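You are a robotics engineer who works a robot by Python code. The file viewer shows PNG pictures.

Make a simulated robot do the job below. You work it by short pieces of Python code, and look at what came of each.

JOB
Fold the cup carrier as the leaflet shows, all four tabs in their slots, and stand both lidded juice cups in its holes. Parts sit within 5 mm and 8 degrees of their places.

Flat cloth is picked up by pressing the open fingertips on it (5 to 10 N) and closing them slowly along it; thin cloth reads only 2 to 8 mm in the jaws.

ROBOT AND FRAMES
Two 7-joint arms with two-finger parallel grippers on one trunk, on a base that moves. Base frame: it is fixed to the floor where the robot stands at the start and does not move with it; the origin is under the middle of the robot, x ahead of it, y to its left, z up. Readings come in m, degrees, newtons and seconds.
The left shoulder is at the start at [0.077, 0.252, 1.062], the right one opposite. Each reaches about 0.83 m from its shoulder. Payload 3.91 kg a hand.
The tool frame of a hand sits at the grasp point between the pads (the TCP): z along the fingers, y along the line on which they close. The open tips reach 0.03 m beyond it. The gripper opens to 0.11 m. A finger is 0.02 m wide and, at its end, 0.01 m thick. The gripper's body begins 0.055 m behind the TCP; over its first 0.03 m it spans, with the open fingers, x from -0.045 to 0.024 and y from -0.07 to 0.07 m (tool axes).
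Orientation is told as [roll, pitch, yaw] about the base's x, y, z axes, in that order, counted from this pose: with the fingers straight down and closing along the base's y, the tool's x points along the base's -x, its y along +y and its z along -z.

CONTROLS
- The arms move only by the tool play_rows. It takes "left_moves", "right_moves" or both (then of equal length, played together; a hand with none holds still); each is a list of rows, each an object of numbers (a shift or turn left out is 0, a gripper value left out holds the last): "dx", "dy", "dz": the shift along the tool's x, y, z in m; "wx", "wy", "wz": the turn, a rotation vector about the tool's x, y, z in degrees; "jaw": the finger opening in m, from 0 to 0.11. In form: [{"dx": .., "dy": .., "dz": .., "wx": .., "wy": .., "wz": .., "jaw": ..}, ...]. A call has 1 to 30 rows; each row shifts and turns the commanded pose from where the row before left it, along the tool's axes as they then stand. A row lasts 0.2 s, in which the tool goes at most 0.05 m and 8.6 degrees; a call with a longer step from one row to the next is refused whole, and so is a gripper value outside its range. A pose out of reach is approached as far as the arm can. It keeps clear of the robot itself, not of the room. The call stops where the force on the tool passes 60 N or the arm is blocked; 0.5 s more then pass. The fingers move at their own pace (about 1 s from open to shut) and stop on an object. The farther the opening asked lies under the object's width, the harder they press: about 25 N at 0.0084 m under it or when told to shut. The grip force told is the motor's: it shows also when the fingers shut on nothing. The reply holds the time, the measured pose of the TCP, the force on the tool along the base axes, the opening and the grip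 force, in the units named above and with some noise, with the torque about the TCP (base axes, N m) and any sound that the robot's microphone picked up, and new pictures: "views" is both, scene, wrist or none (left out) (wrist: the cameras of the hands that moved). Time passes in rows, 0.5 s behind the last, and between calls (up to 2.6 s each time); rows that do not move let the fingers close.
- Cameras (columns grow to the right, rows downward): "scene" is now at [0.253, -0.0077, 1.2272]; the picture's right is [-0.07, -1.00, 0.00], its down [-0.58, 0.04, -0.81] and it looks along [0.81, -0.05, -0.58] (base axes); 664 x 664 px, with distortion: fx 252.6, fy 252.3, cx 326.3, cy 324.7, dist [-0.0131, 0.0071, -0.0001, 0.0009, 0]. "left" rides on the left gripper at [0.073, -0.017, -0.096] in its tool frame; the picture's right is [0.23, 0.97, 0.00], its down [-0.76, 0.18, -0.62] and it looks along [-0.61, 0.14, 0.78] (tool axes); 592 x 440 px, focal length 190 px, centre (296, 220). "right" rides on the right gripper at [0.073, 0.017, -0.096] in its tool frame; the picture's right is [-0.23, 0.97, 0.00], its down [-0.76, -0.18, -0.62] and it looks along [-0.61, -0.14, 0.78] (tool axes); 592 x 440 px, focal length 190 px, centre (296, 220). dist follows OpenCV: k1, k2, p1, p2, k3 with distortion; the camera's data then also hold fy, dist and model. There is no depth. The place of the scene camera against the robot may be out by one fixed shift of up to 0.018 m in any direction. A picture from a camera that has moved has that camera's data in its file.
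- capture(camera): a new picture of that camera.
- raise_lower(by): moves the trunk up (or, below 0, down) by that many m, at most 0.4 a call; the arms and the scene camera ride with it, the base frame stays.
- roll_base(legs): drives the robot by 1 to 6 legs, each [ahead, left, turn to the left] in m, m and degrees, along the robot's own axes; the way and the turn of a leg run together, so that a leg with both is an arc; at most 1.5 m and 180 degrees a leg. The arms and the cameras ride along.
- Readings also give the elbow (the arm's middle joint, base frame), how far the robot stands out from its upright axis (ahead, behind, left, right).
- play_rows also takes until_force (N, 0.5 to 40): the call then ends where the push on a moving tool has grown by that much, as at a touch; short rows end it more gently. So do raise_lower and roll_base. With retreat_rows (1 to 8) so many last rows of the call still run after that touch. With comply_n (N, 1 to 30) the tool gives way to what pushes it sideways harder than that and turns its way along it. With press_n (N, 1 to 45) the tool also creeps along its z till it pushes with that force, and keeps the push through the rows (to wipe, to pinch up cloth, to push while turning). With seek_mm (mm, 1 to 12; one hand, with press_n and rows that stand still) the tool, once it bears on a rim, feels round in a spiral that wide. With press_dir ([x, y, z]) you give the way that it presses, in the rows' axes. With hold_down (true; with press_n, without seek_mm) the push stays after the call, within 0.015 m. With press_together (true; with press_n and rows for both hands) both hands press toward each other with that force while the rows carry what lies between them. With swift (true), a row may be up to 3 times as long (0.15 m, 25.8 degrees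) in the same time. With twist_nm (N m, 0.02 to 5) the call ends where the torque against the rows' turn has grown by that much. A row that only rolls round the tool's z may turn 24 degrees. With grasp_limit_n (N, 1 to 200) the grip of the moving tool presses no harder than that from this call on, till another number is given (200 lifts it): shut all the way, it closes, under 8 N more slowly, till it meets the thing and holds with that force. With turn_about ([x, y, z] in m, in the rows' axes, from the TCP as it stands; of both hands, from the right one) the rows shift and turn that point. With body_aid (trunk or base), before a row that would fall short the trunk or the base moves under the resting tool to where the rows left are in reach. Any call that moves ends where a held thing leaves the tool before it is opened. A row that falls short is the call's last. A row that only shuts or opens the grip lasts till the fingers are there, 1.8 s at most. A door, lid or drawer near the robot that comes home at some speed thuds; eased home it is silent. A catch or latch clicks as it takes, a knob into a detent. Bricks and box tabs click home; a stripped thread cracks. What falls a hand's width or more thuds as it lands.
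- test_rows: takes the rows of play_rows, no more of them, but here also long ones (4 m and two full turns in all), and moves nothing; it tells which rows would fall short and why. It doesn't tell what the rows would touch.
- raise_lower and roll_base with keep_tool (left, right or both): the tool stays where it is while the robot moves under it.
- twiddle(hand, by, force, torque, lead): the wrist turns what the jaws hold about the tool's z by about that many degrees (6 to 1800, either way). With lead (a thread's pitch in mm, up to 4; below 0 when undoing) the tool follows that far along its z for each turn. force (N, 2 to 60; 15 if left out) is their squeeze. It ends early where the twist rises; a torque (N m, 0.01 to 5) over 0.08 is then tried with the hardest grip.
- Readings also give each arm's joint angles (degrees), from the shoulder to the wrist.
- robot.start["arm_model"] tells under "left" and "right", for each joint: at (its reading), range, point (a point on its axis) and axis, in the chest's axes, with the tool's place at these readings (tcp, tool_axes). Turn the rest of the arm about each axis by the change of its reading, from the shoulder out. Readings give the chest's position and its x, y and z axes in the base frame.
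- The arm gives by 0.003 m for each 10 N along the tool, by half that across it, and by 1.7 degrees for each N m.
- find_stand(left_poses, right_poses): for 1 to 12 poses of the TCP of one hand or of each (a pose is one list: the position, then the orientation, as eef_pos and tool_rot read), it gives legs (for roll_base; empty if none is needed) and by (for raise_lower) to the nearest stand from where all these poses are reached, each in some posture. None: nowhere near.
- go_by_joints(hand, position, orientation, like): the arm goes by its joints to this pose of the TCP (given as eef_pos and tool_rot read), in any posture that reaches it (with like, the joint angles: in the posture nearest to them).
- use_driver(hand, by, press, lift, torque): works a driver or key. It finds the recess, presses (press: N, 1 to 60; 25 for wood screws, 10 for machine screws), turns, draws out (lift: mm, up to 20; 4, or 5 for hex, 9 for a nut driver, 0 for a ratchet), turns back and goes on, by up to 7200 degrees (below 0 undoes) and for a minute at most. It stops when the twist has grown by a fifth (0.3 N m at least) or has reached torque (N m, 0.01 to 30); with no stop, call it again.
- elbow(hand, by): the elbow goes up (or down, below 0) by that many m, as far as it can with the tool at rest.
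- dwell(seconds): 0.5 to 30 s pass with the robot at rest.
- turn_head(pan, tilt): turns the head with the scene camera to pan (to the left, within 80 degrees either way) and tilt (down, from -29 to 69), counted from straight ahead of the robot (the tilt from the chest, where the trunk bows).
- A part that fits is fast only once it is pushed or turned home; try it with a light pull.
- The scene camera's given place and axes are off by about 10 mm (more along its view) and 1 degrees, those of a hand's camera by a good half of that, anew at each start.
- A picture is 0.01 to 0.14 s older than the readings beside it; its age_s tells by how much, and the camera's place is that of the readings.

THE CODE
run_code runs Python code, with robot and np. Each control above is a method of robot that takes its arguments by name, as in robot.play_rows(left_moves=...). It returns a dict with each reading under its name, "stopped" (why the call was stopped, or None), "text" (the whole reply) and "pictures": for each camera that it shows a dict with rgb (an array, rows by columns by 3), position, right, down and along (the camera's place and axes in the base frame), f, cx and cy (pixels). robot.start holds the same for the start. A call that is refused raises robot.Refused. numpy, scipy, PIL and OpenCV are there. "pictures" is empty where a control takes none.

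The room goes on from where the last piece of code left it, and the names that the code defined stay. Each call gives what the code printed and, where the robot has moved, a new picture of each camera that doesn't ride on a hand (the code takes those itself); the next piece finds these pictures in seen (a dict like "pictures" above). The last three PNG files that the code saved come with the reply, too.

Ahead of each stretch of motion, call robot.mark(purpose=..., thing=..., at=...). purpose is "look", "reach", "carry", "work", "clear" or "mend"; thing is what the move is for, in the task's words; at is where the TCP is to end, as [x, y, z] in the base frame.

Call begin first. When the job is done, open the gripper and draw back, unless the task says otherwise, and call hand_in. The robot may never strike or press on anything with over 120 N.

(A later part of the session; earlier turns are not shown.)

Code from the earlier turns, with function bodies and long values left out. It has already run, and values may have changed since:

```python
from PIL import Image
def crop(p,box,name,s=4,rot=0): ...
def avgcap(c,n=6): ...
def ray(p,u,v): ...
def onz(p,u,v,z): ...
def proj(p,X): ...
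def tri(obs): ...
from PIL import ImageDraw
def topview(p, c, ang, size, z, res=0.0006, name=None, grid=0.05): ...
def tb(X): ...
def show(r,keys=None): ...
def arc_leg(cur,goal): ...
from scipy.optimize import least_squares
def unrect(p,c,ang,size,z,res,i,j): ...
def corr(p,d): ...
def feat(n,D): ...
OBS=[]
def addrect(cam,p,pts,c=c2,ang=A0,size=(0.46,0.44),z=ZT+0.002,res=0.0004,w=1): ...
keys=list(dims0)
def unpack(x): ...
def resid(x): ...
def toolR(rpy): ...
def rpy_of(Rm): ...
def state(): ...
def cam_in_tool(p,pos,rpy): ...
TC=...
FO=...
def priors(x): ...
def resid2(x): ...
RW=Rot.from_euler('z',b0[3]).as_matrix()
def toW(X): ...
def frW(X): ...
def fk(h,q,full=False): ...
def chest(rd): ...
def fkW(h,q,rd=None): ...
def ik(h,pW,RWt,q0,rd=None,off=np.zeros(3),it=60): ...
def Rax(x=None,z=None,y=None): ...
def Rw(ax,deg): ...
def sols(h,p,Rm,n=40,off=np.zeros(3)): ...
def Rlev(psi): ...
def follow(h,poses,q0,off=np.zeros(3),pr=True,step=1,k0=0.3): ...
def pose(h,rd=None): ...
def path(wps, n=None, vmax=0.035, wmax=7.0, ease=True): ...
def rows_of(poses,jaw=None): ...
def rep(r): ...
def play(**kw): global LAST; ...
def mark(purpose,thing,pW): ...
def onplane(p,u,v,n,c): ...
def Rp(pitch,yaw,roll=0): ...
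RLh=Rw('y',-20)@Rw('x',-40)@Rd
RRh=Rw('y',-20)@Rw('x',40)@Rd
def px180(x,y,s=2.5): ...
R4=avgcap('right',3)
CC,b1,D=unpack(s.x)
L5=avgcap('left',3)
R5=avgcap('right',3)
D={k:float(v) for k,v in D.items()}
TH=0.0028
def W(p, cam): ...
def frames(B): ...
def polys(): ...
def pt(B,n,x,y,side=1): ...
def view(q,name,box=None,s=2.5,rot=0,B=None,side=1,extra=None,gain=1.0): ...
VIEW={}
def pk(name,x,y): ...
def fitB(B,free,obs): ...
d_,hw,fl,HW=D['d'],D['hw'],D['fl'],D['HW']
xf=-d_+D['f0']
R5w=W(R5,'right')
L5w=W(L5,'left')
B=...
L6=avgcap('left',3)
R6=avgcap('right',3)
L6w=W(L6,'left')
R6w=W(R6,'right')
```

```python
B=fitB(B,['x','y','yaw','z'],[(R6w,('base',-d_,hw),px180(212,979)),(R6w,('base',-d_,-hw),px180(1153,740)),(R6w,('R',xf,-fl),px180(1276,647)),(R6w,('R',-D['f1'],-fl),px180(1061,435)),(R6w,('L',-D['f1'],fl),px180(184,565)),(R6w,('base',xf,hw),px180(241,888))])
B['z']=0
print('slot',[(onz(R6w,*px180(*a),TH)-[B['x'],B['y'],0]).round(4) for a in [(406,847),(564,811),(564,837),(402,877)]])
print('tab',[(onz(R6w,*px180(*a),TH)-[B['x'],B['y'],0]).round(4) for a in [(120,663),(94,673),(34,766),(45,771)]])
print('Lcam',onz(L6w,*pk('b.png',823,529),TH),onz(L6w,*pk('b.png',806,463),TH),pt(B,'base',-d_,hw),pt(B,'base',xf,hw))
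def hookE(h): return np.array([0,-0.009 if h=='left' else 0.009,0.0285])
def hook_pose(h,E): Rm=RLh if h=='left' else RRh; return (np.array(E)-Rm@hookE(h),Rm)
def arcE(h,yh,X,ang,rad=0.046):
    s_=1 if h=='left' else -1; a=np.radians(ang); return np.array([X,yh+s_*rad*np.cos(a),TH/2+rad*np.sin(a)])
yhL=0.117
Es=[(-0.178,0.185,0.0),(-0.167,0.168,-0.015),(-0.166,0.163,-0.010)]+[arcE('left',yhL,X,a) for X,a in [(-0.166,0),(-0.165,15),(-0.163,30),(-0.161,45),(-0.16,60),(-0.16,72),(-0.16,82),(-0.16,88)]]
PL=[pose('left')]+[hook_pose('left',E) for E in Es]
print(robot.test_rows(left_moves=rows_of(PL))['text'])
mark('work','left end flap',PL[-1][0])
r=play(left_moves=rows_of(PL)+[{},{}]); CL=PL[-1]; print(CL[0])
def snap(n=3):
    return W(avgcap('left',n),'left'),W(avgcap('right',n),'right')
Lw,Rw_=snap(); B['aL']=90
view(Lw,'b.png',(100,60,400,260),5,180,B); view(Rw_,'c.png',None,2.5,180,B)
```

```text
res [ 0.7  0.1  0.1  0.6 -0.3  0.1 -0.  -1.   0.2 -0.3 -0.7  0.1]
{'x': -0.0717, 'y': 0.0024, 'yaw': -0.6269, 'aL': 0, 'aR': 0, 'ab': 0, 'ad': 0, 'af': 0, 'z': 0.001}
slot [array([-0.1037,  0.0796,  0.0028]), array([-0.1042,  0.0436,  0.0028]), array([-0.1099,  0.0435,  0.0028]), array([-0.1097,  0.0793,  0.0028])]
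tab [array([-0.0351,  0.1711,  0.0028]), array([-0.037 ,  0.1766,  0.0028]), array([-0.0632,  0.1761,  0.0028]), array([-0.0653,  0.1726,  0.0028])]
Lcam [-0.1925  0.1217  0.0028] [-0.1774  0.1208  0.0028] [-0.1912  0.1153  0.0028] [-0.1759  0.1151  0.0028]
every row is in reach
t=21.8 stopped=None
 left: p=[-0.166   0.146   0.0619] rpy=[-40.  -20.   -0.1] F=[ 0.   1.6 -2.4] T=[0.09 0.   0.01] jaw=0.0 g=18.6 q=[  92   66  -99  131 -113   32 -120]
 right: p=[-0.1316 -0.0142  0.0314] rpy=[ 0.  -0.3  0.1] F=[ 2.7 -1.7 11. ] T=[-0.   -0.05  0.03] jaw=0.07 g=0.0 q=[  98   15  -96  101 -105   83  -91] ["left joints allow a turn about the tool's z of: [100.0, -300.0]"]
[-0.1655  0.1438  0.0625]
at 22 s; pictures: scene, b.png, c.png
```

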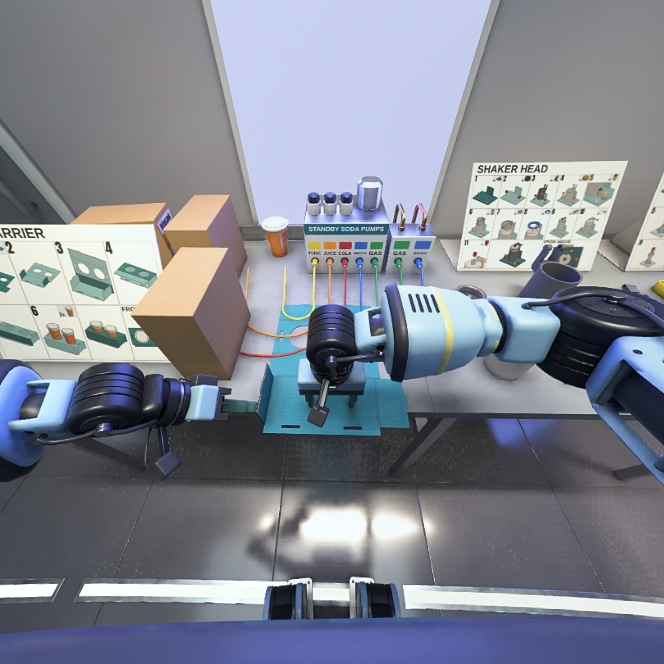

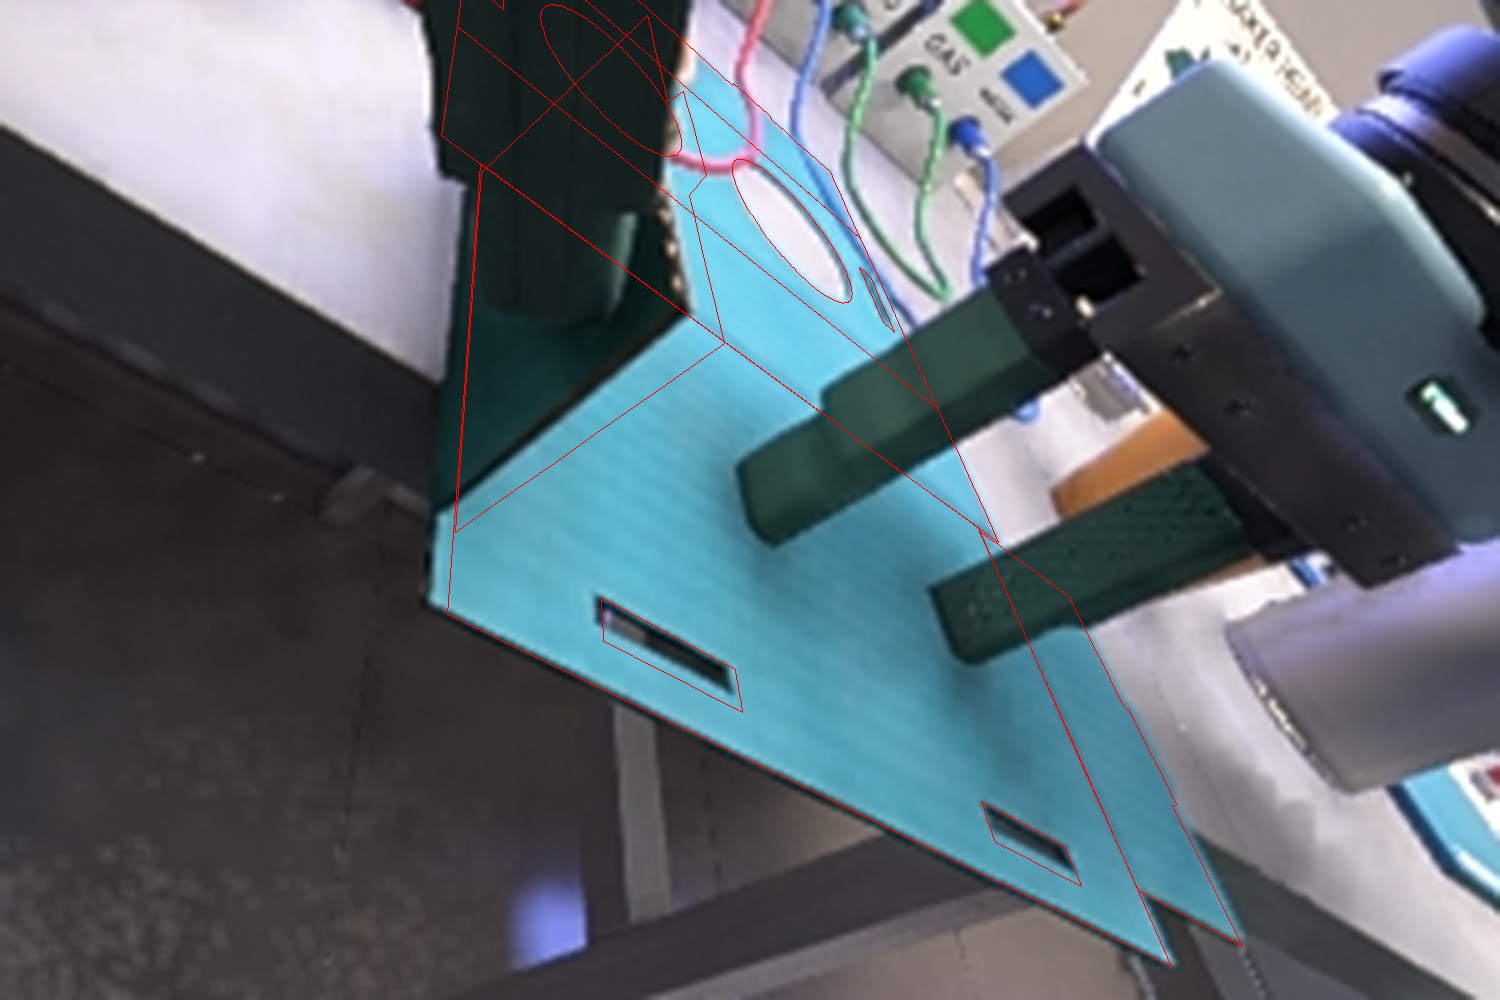

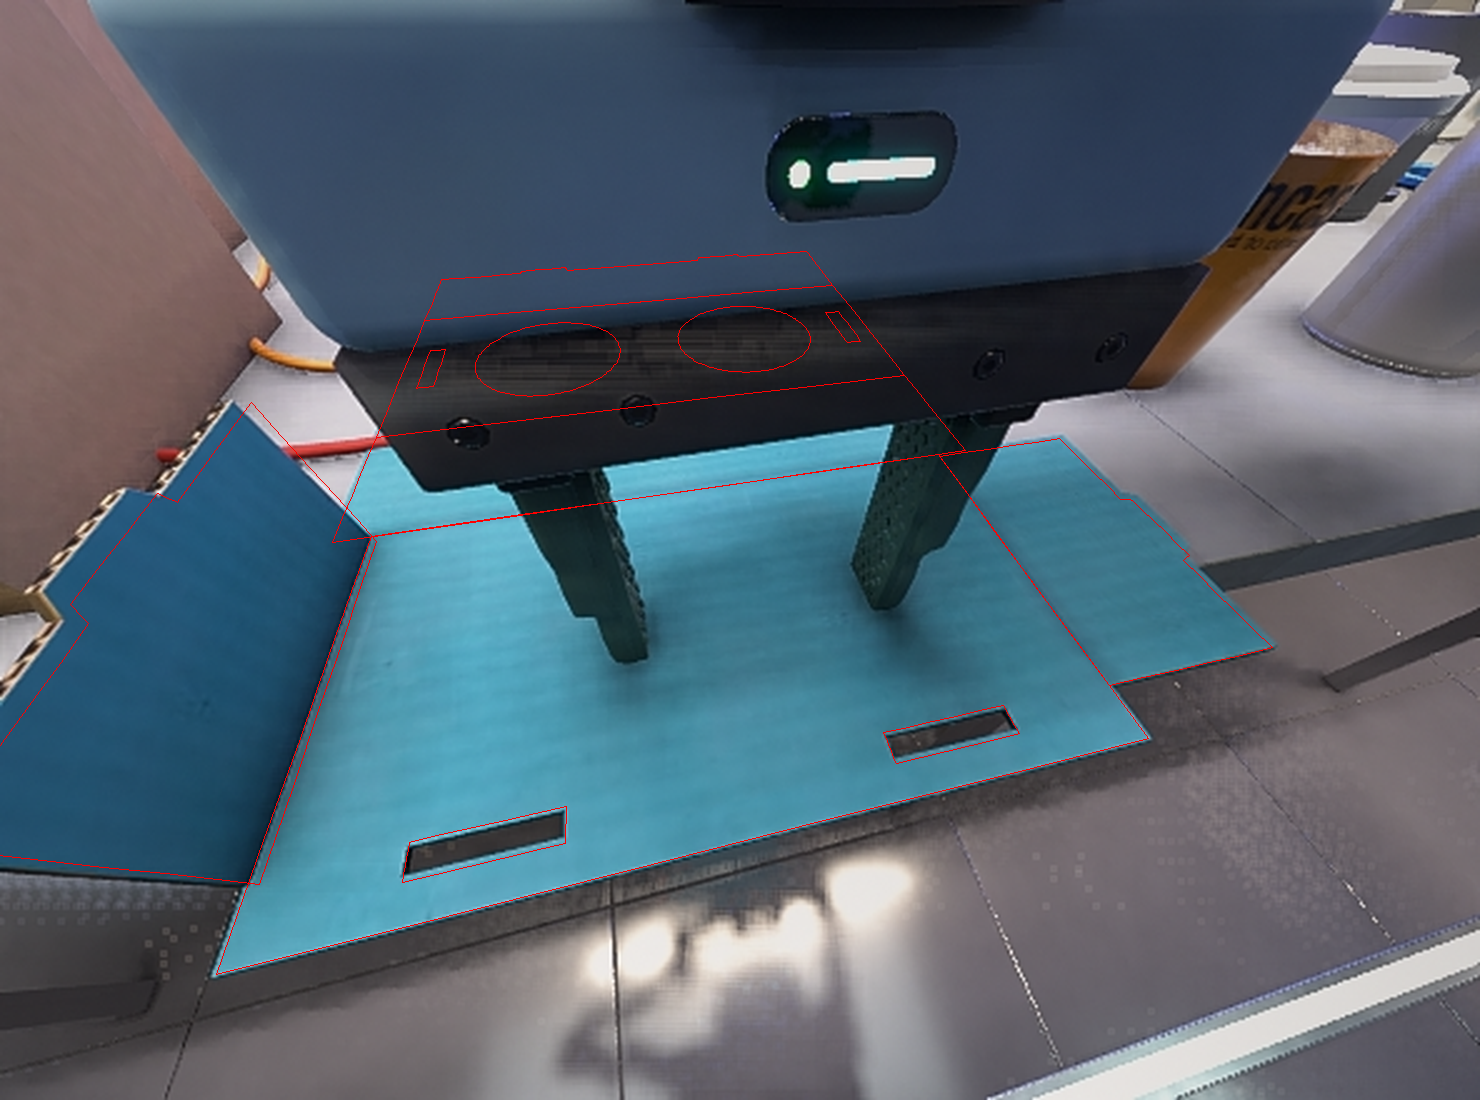

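```python
L7w,R7w=Lw,Rw_
PL=[CL]+[hook_pose('left',arcE('left',yhL,-0.16,a)) for a in (78,66,58)]
mark('work','left end flap',PL[-1][0])
r=play(left_moves=rows_of(PL)+[{},{}]); CL=PL[-1]; print(CL[0])
L8w,R8w=snap()
view(L7w,'a.png',(180,90,380,260),7,180,gain=1.6)
view(L8w,'b.png',(180,90,380,260),7,180,gain=1.6); view(R8w,'c.png',(392,30,592,300),5,180)
```

```text
t=22.9 stopped=None
 left: p=[-0.1655  0.1683  0.0527] rpy=[-40.2 -19.9   0. ] F=[0.6 0.9 0.1] T=[ 0.   -0.06  0.  ] jaw=0.0 g=18.8 q=[  92   69 -100  130 -108   30 -128]
 right: p=[-0.1314 -0.0143  0.0309] rpy=[-0.  -0.2  0.2] F=[ 3.7 -1.3  9.8] T=[-0.   -0.09  0.04] jaw=0.07 g=0.0 q=[  98   15  -96  101 -105   83  -91] ["left joints allow a turn about the tool's z of: [80.0, -300.0]"]
[-0.1655  0.1666  0.0555]
at 23 s; pictures: scene, a.png, b.png, c.png
```

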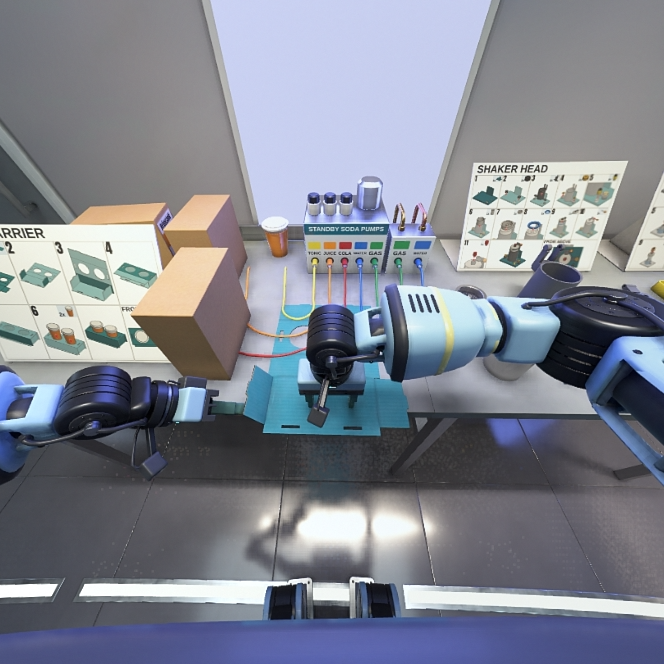

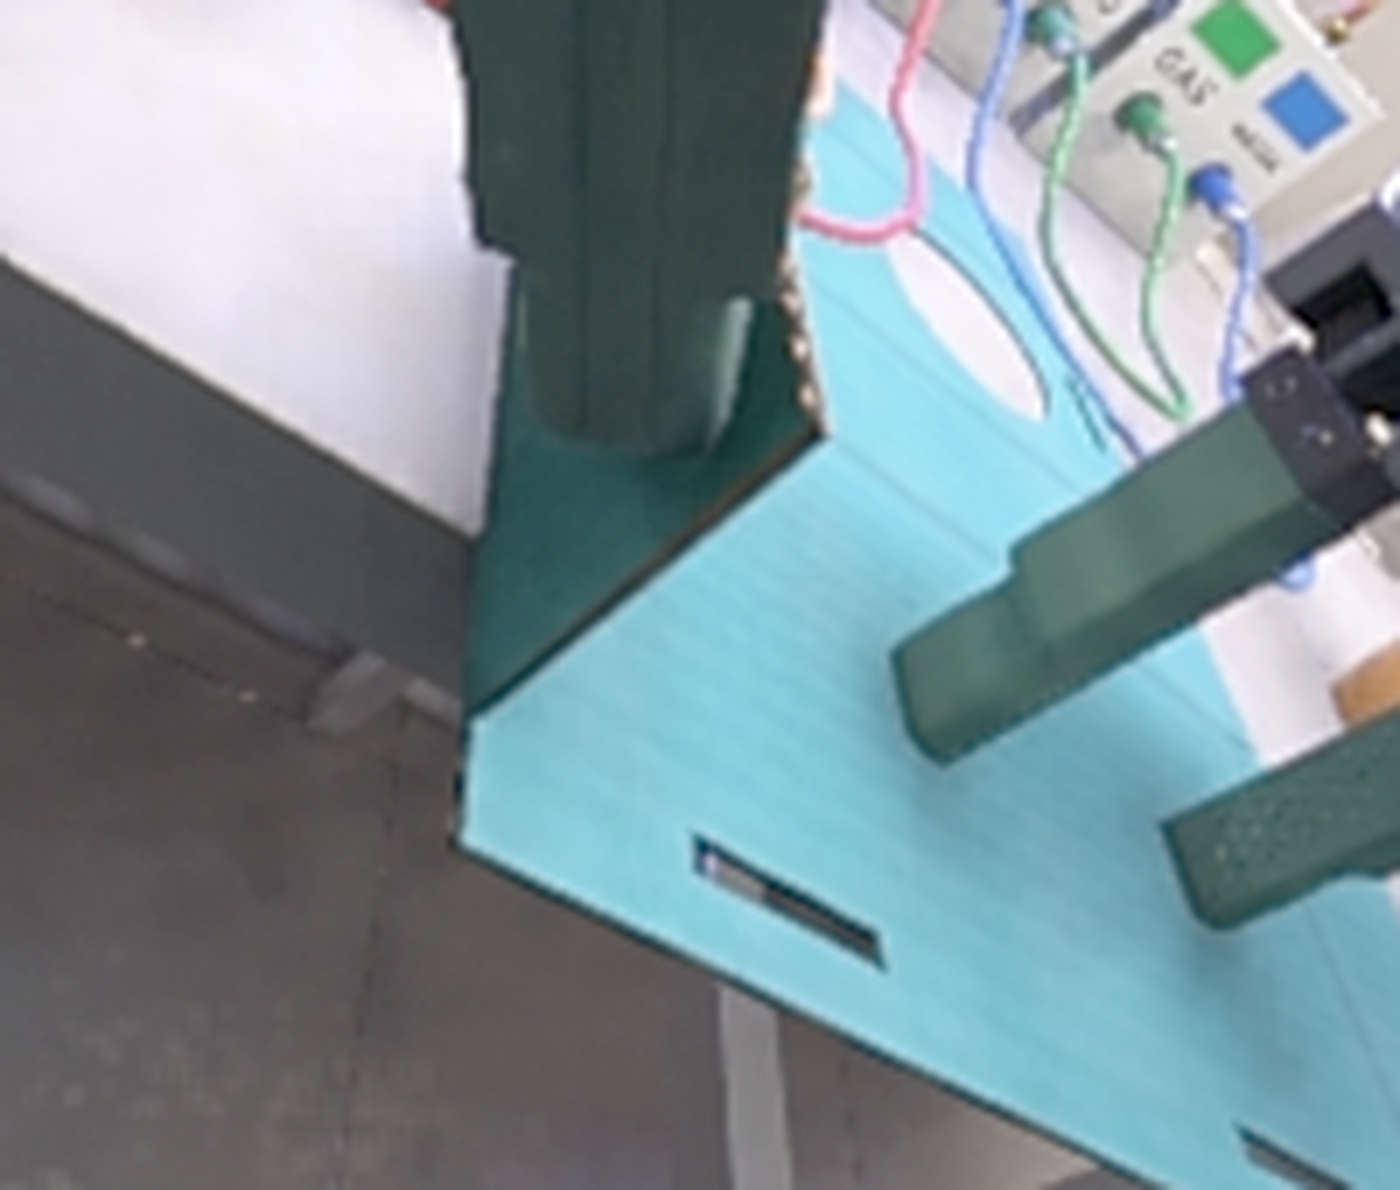

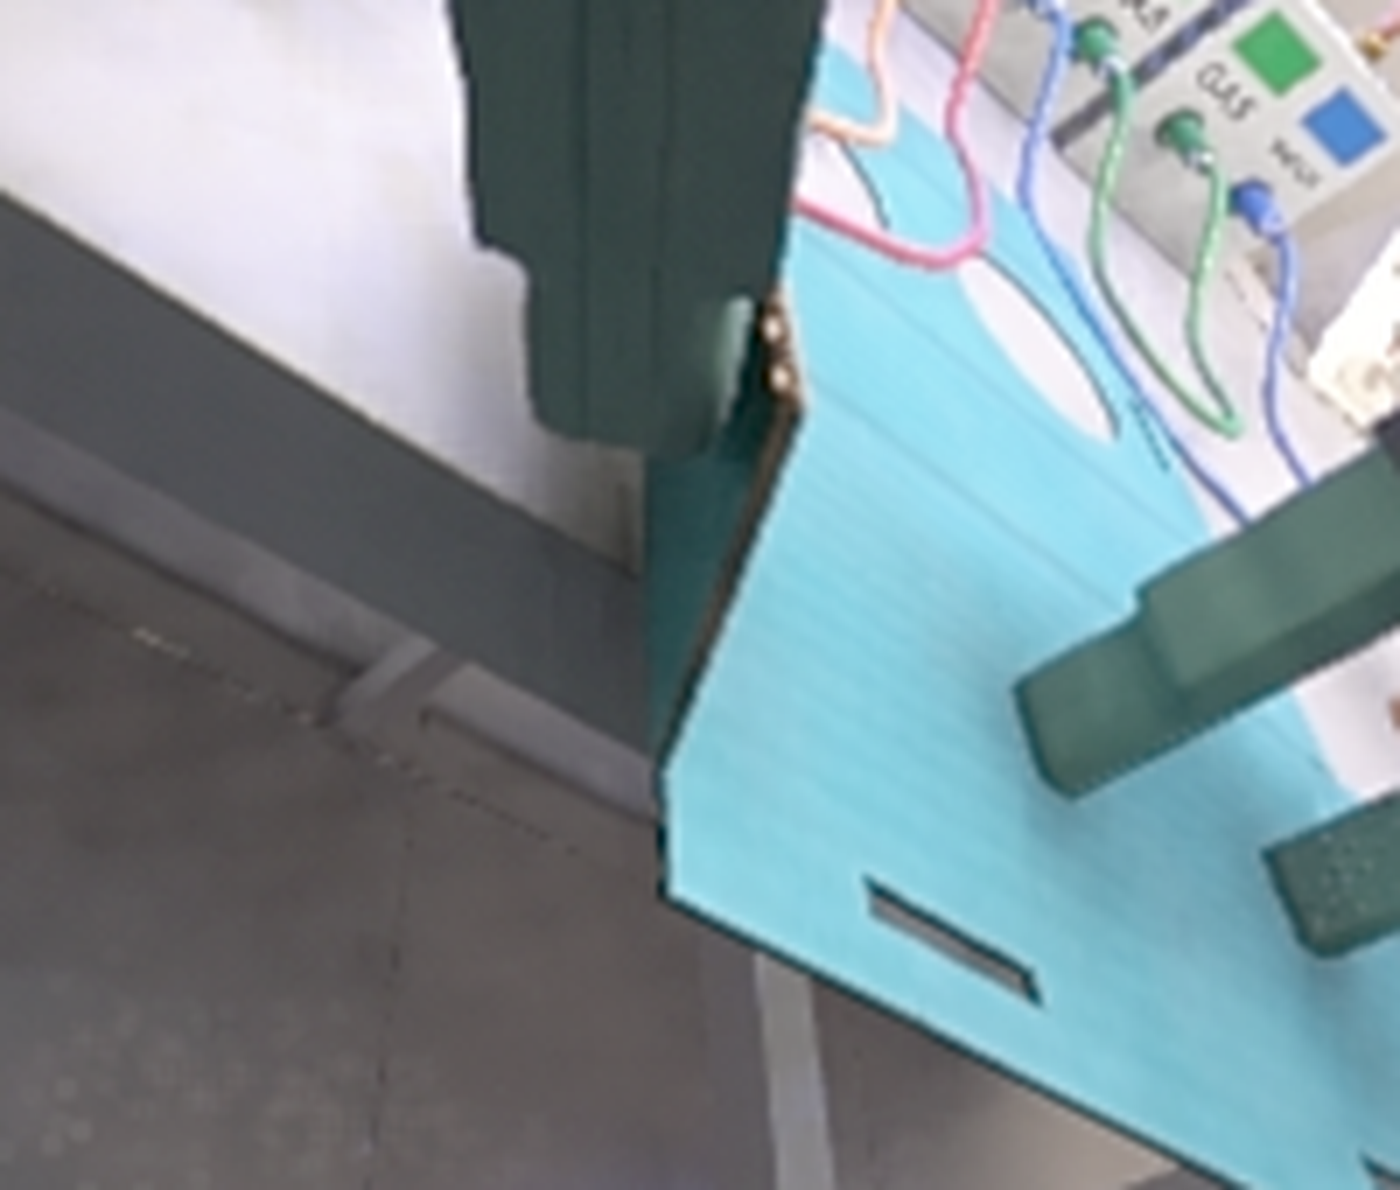

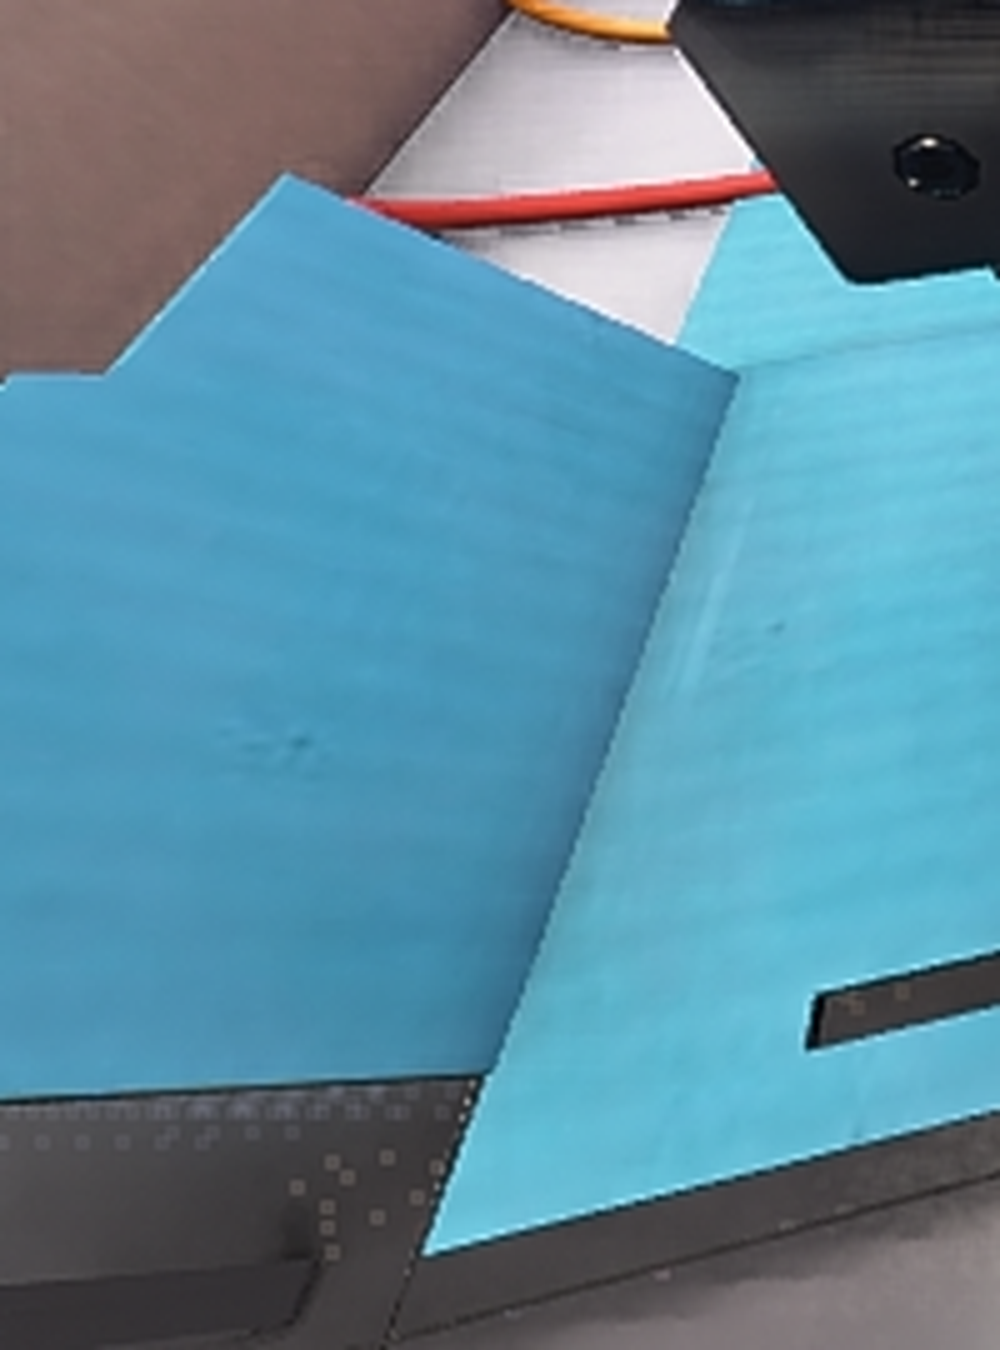

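```python
def avgcap(c,n=4):
    ps=[robot.capture(camera=c)['pictures'][c] for i in range(n)]
    p=dict(ps[-1]); p['rgb']=np.mean([x['rgb'] for x in ps],0).round().astype(np.uint8)
    for k in ['position','right','down','along']: p[k]=np.mean([x[k] for x in ps],0)
    return p
def frames(B):
    Rb=Rw('z',B['yaw'])@Rw('y',B.get('pitch',0))@Rw('x',B.get('roll',0)); o=np.array([B['x'],B['y'],B.get('z',0)+TH])
    F={'base':(o,Rb)}
    F['L']=(o+Rb@[0,D['hw'],0],Rb@Rw('x',B['aL'])); F['R']=(o+Rb@[0,-D['hw'],0],Rb@Rw('x',-B['aR']))
    R1=Rb@Rw('y',-B['ab']); F['back']=(o,R1)
    o2=o+R1@[D['Lb'],0,0]; R2_=R1@Rw('y',-B['ad']); F['deck']=(o2,R2_)
    o3=o2+R2_@[D['Ld'],0,0]; F['front']=(o3,R2_@Rw('y',-B['af']))
    return F
def pt(B,n,x,y,side=1):   # side 1: inner face, -1: outer face
    o,Rm=frames(B)[n]; return o+Rm@np.array([x,y,(side-1)*TH/2])
def ftr(n):
    s_=1 if n[-1]=='L' else -1; k=n[:-1]; fn=n[-1]
    return {'F':('base',-D['d'],s_*D['hw']),'H':('base',-D['d']+D['f0'],s_*D['hw']),'Hb':('base',-D['f1'],s_*D['hw']),'fo':(fn,-D['d']+D['f0'],s_*D['fl']),'bo':(fn,-D['f1'],s_*D['fl']),
      'far':('front',D['Lf'],s_*D['HW']),'hole':('deck',D['hx']-D['Lb'],s_*D['hy']),'slot':('base',-D['sx'],s_*D['sy']),'dslot':('deck',D['hx']-D['Lb'],s_*D['dsy']),'strip':('back',0,s_*D['HW']),
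      'bd':('back',D['Lb'],s_*D['HW']),'df':('deck',D['Ld'],s_*D['HW'])}[k]
CC1={k:v.copy() for k,v in CC.items()}
cacheW={}
OB2=[]  # (cam, Wpic, state, name, uv, weight)
for cam,p,n,uv,w in OBS:
    if id(p) not in cacheW: cacheW[id(p)]=W(p,cam)
    OB2.append((cam,cacheW[id(p)],'s0',n,uv,w))
def add(cam,q,stt,pts,f,w=1):
    for n,xy in pts.items(): OB2.append((cam,q,stt,n,f(*xy),w))
R4w=W(R4,'right')
add('right',R4w,'s0',dict(FR=(1225,830),foR=(1351,715),boR=(1097,469),boL=(143,631),stripL=(307,601),HL=(200,1042),HR=(1181,765)),px180)
add('right',R5w,'s5',dict(FL=(210,988),FR=(1157,745),foR=(1281,652),boR=(1059,438),boL=(181,569),HL=(239,897),HR=(1119,690),stripL=(330,545)),px180)
add('right',R6w,'s6',dict(FL=(212,979),FR=(1153,740),foR=(1276,647),boR=(1061,435),boL=(184,565),HL=(241,888),HR=(1114,685),stripL=(332,542)),px180)
f5=lambda x,y:np.array([400-x/5-.5,260-y/5-.5])
add('left',L5w,'s5',dict(FL=(801,437),HL=(786,381),FR=(1297,779),foR=(1344,786)),f5,0.7)
add('left',L6w,'s6',dict(FL=(823,528),HL=(806,463),FR=(1347,864),foR=(1394,862)),f5,0.7)
add('left',L7w,'s7',dict(FR=(1172,963),foR=(1240,944)),f5)
f7=lambda x,y:np.array([380-x/7-.5,260-y/7-.5])
add('left',L7w,'s7',dict(FL=(463,842),HL=(474,724),foL=(831,435)),f7)
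add('left',L8w,'s8',dict(FL=(669,893),HL=(667,775),foL=(806,408)),f7)
add('right',R7w,'s7',dict(FL=(211,977),boL=(234,402),HL=(241,886),FR=(1152,739),foR=(1276,646)),px180)
f8=lambda x,y:np.array([592-x/5-.5,300-y/5-.5])
add('right',R8w,'s8',dict(FL=(423,1255),boL=(287,173),HL=(484,1074),HbL=(740,375)),f8)
B0=dict(x=0,y=0,yaw=0,aL=0,aR=0,ab=0,ad=0,af=0,z=0)
ST={'s0':(dict(B0),['x','y','yaw']),'s5':(dict(B0,x=-.051),['x','y','yaw']),'s6':(dict(B0,x=-.072),['x','y','yaw']),'s7':(dict(B0,x=-.072,aL=85),['x','y','yaw','aL']),'s8':(dict(B0,x=-.072,aL=57),['x','y','yaw','aL'])}
D0=dict(D); CC2={k:np.zeros(6) for k in CC}; ZB=0.
def bundle(verbose=True):
    global CC2,ZB,TIP,PICOFF
    pics=list({id(o[1]):o[1] for o in OB2}.keys()); cams=['scene','left','right']
    def unp(x):
        i=18; C=dict(zip(cams,x[:18].reshape(3,6))); tip=x[18:21]; zb=x[21]; i=22
        for k in keys: D[k]=float(x[i]); i+=1
        S={}
        for n,(Bs,fr) in ST.items():
            S[n]=dict(Bs,z=zb); S[n].update(zip(fr,map(float,x[i:i+len(fr)]))); i+=len(fr)
        return C,tip,zb,S,dict(zip(pics,x[i:].reshape(-1,3)))
    def f(x):
        C,tip,zb,S,PO=unp(x); out=[]; cq={}; FF={n:frames(S[n]) for n in S}
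        for cam,q,stt,n,uv,w in OB2:
            if id(q) not in cq: cq[id(q)]=corr(q,C[cam])
            ft=ftr(n) if isinstance(n,str) else n; o,Rm=FF[stt][ft[0]]
            X=o+Rm@[ft[1],ft[2],-TH if (len(ft)>3 and ft[3]<0) else 0]
            out+=list((proj(cq[id(q)],X-PO[id(q)])[0]-uv)*w/0.4)
        for h,(sx,sy),uv in FO: out+=list((proj(corr(corr(TC[h],CC1[h]),C[h]),tip*[sx,sy,1])[0]-(np.array(uv)-0.5))/0.5)
        out+=priors(np.concatenate([CC1[c]+C[c] for c in cams]))+[(D[k]-D0[k])/0.003 for k in keys]+list((tip-[.01,.055,.029])/.001)+[zb/0.001]
        return np.r_[out,x[-3*len(pics):]/0.0007]
    x0=np.r_[np.concatenate([CC2[c] for c in cams]),.0094,.056,.0285,ZB,[D[k] for k in keys],[Bs[k] for n,(Bs,fr) in ST.items() for k in fr],np.zeros(3*len(pics))]
    s=least_squares(f,x0,x_scale='jac',max_nfev=15); C,TIP,ZB,S,PICOFF=unp(s.x); CC2=C
    for n in ST: ST[n]=(S[n],ST[n][1])
    if verbose:
        print({c:(CC1[c]+C[c]).round(4) for c in cams},TIP,ZB); print({k:round(v,4) for k,v in D.items()})
        for n in ST: print(n,{k:round(S[n][k],4) for k in ST[n][1]})
        e=s.fun[:2*len(OB2)].reshape(-1,2)*0.4; print('rms',np.sqrt((e**2).mean()),[(o[0],o[2],o[3],x.round(1)) for o,x in zip(OB2,e) if np.abs(x).max()>0.9])
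bundle()
```

```text
{'scene': array([-0.016 ,  0.0036,  0.0164, -0.0003, -0.0021, -0.003 ]), 'left': array([-0.0033,  0.0041,  0.0031,  0.006 , -0.0085, -0.0007]), 'right': array([-0.0023, -0.0051, -0.003 ,  0.0073, -0.0014, -0.0092])} [0.0094 0.0564 0.0302] -0.001893561544499915
{'hw': 0.1122, 'd': 0.121, 'fl': 0.0573, 'f0': 0.0153, 'f1': 0.0012, 'HW': 0.1242, 'Lb': 0.0607, 'Ld': 0.1097, 'Lf': 0.0577, 'hy': 0.0528, 'hx': 0.116, 'sy': 0.0601, 'sx': 0.1084, 'dsy': 0.1108}
s0 {'x': 0.0006, 'y': 0.0007, 'yaw': -0.0324}
s5 {'x': -0.0501, 'y': 0.0026, 'yaw': -0.7228}
s6 {'x': -0.0711, 'y': 0.0035, 'yaw': -0.745}
s7 {'x': -0.0709, 'y': 0.0033, 'yaw': -0.7521, 'aL': 88.7783}
s8 {'x': -0.0731, 'y': 0.0028, 'yaw': -1.2113, 'aL': 59.4198}
rms 0.3572729369223841 [('right', 's0', 'FR', array([-1.1, -0.1])), ('right', 's0', 'HR', array([1.1, 0.1])), ('right', 's5', 'boR', array([-1.6, -0.2])), ('right', 's7', 'boL', array([0.9, 1. ]))]
at 23 s; pictures: none, as the robot has not moved
```

```python
def C2(q,cam): return corr(q,CC2[cam])
yhL=0.1165
PL=[CL]+[hook_pose('left',arcE('left',yhL,-0.16,a)) for a in (68,82,96,108,114,116)]
mark('work','left end flap',PL[-1][0])
r=play(left_moves=rows_of(PL)+[{},{}]); CL=PL[-1]; print(CL[0])
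L9w,R9w=snap()
PL=[CL]+[hook_pose('left',arcE('left',yhL,-0.16,a)) for a in (108,96,84,74,70)]
r=play(left_moves=rows_of(PL)+[{},{}]); CL=PL[-1]; print(CL[0])
L10w,R10w=snap()
view(L9w,'a.png',(180,90,380,260),7,180,gain=1.6)
view(L10w,'b.png',(180,90,380,260),7,180,gain=1.6)
a=Image.fromarray(np.concatenate([R9w['rgb'][30:330,392:],R10w['rgb'][30:330,392:]],1)).resize((1600,1200),Image.LANCZOS).rotate(180); a.save('c.png')
```

```text
t=24.6 stopped=None
 left: p=[-0.1654  0.1231  0.0556] rpy=[-40.1 -20.    0. ] F=[-0.6  4.1 -0.6] T=[0.06 0.   0.03] jaw=0.0 g=18.6 q=[  90   62  -96  131 -119   34 -114]
 right: p=[-0.1315 -0.0144  0.0309] rpy=[-0.  -0.2  0.2] F=[ 1.8 -3.1 11.1] T=[-0.02 -0.05  0.08] jaw=0.07 g=0.0 q=[  98   15  -96  101 -105   83  -91] ["left joints allow a turn about the tool's z of: [110.0, -340.0]"]
[-0.1655  0.1215  0.0578]
t=26.1 stopped=None
 left: p=[-0.1659  0.1591  0.0578] rpy=[-40.2 -20.1   0. ] F=[-0.3  0.2 -0.5] T=[ 0.03  0.02 -0.02] jaw=0.0 g=19.2 q=[  93   68 -100  130 -110   30 -125]
 right: p=[-0.1318 -0.0143  0.0309] rpy=[-0.  -0.2  0.2] F=[ 1.4 -1.1  9.6] T=[-0.02 -0.02  0.03] jaw=0.07 g=0.0 q=[  99   15  -96  102 -105   83  -91] ["left joints allow a turn about the tool's z of: [50.0, -300.0]"]
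[-0.1655  0.1574  0.0597]
at 26 s; pictures: scene, a.png, b.png, c.png
```

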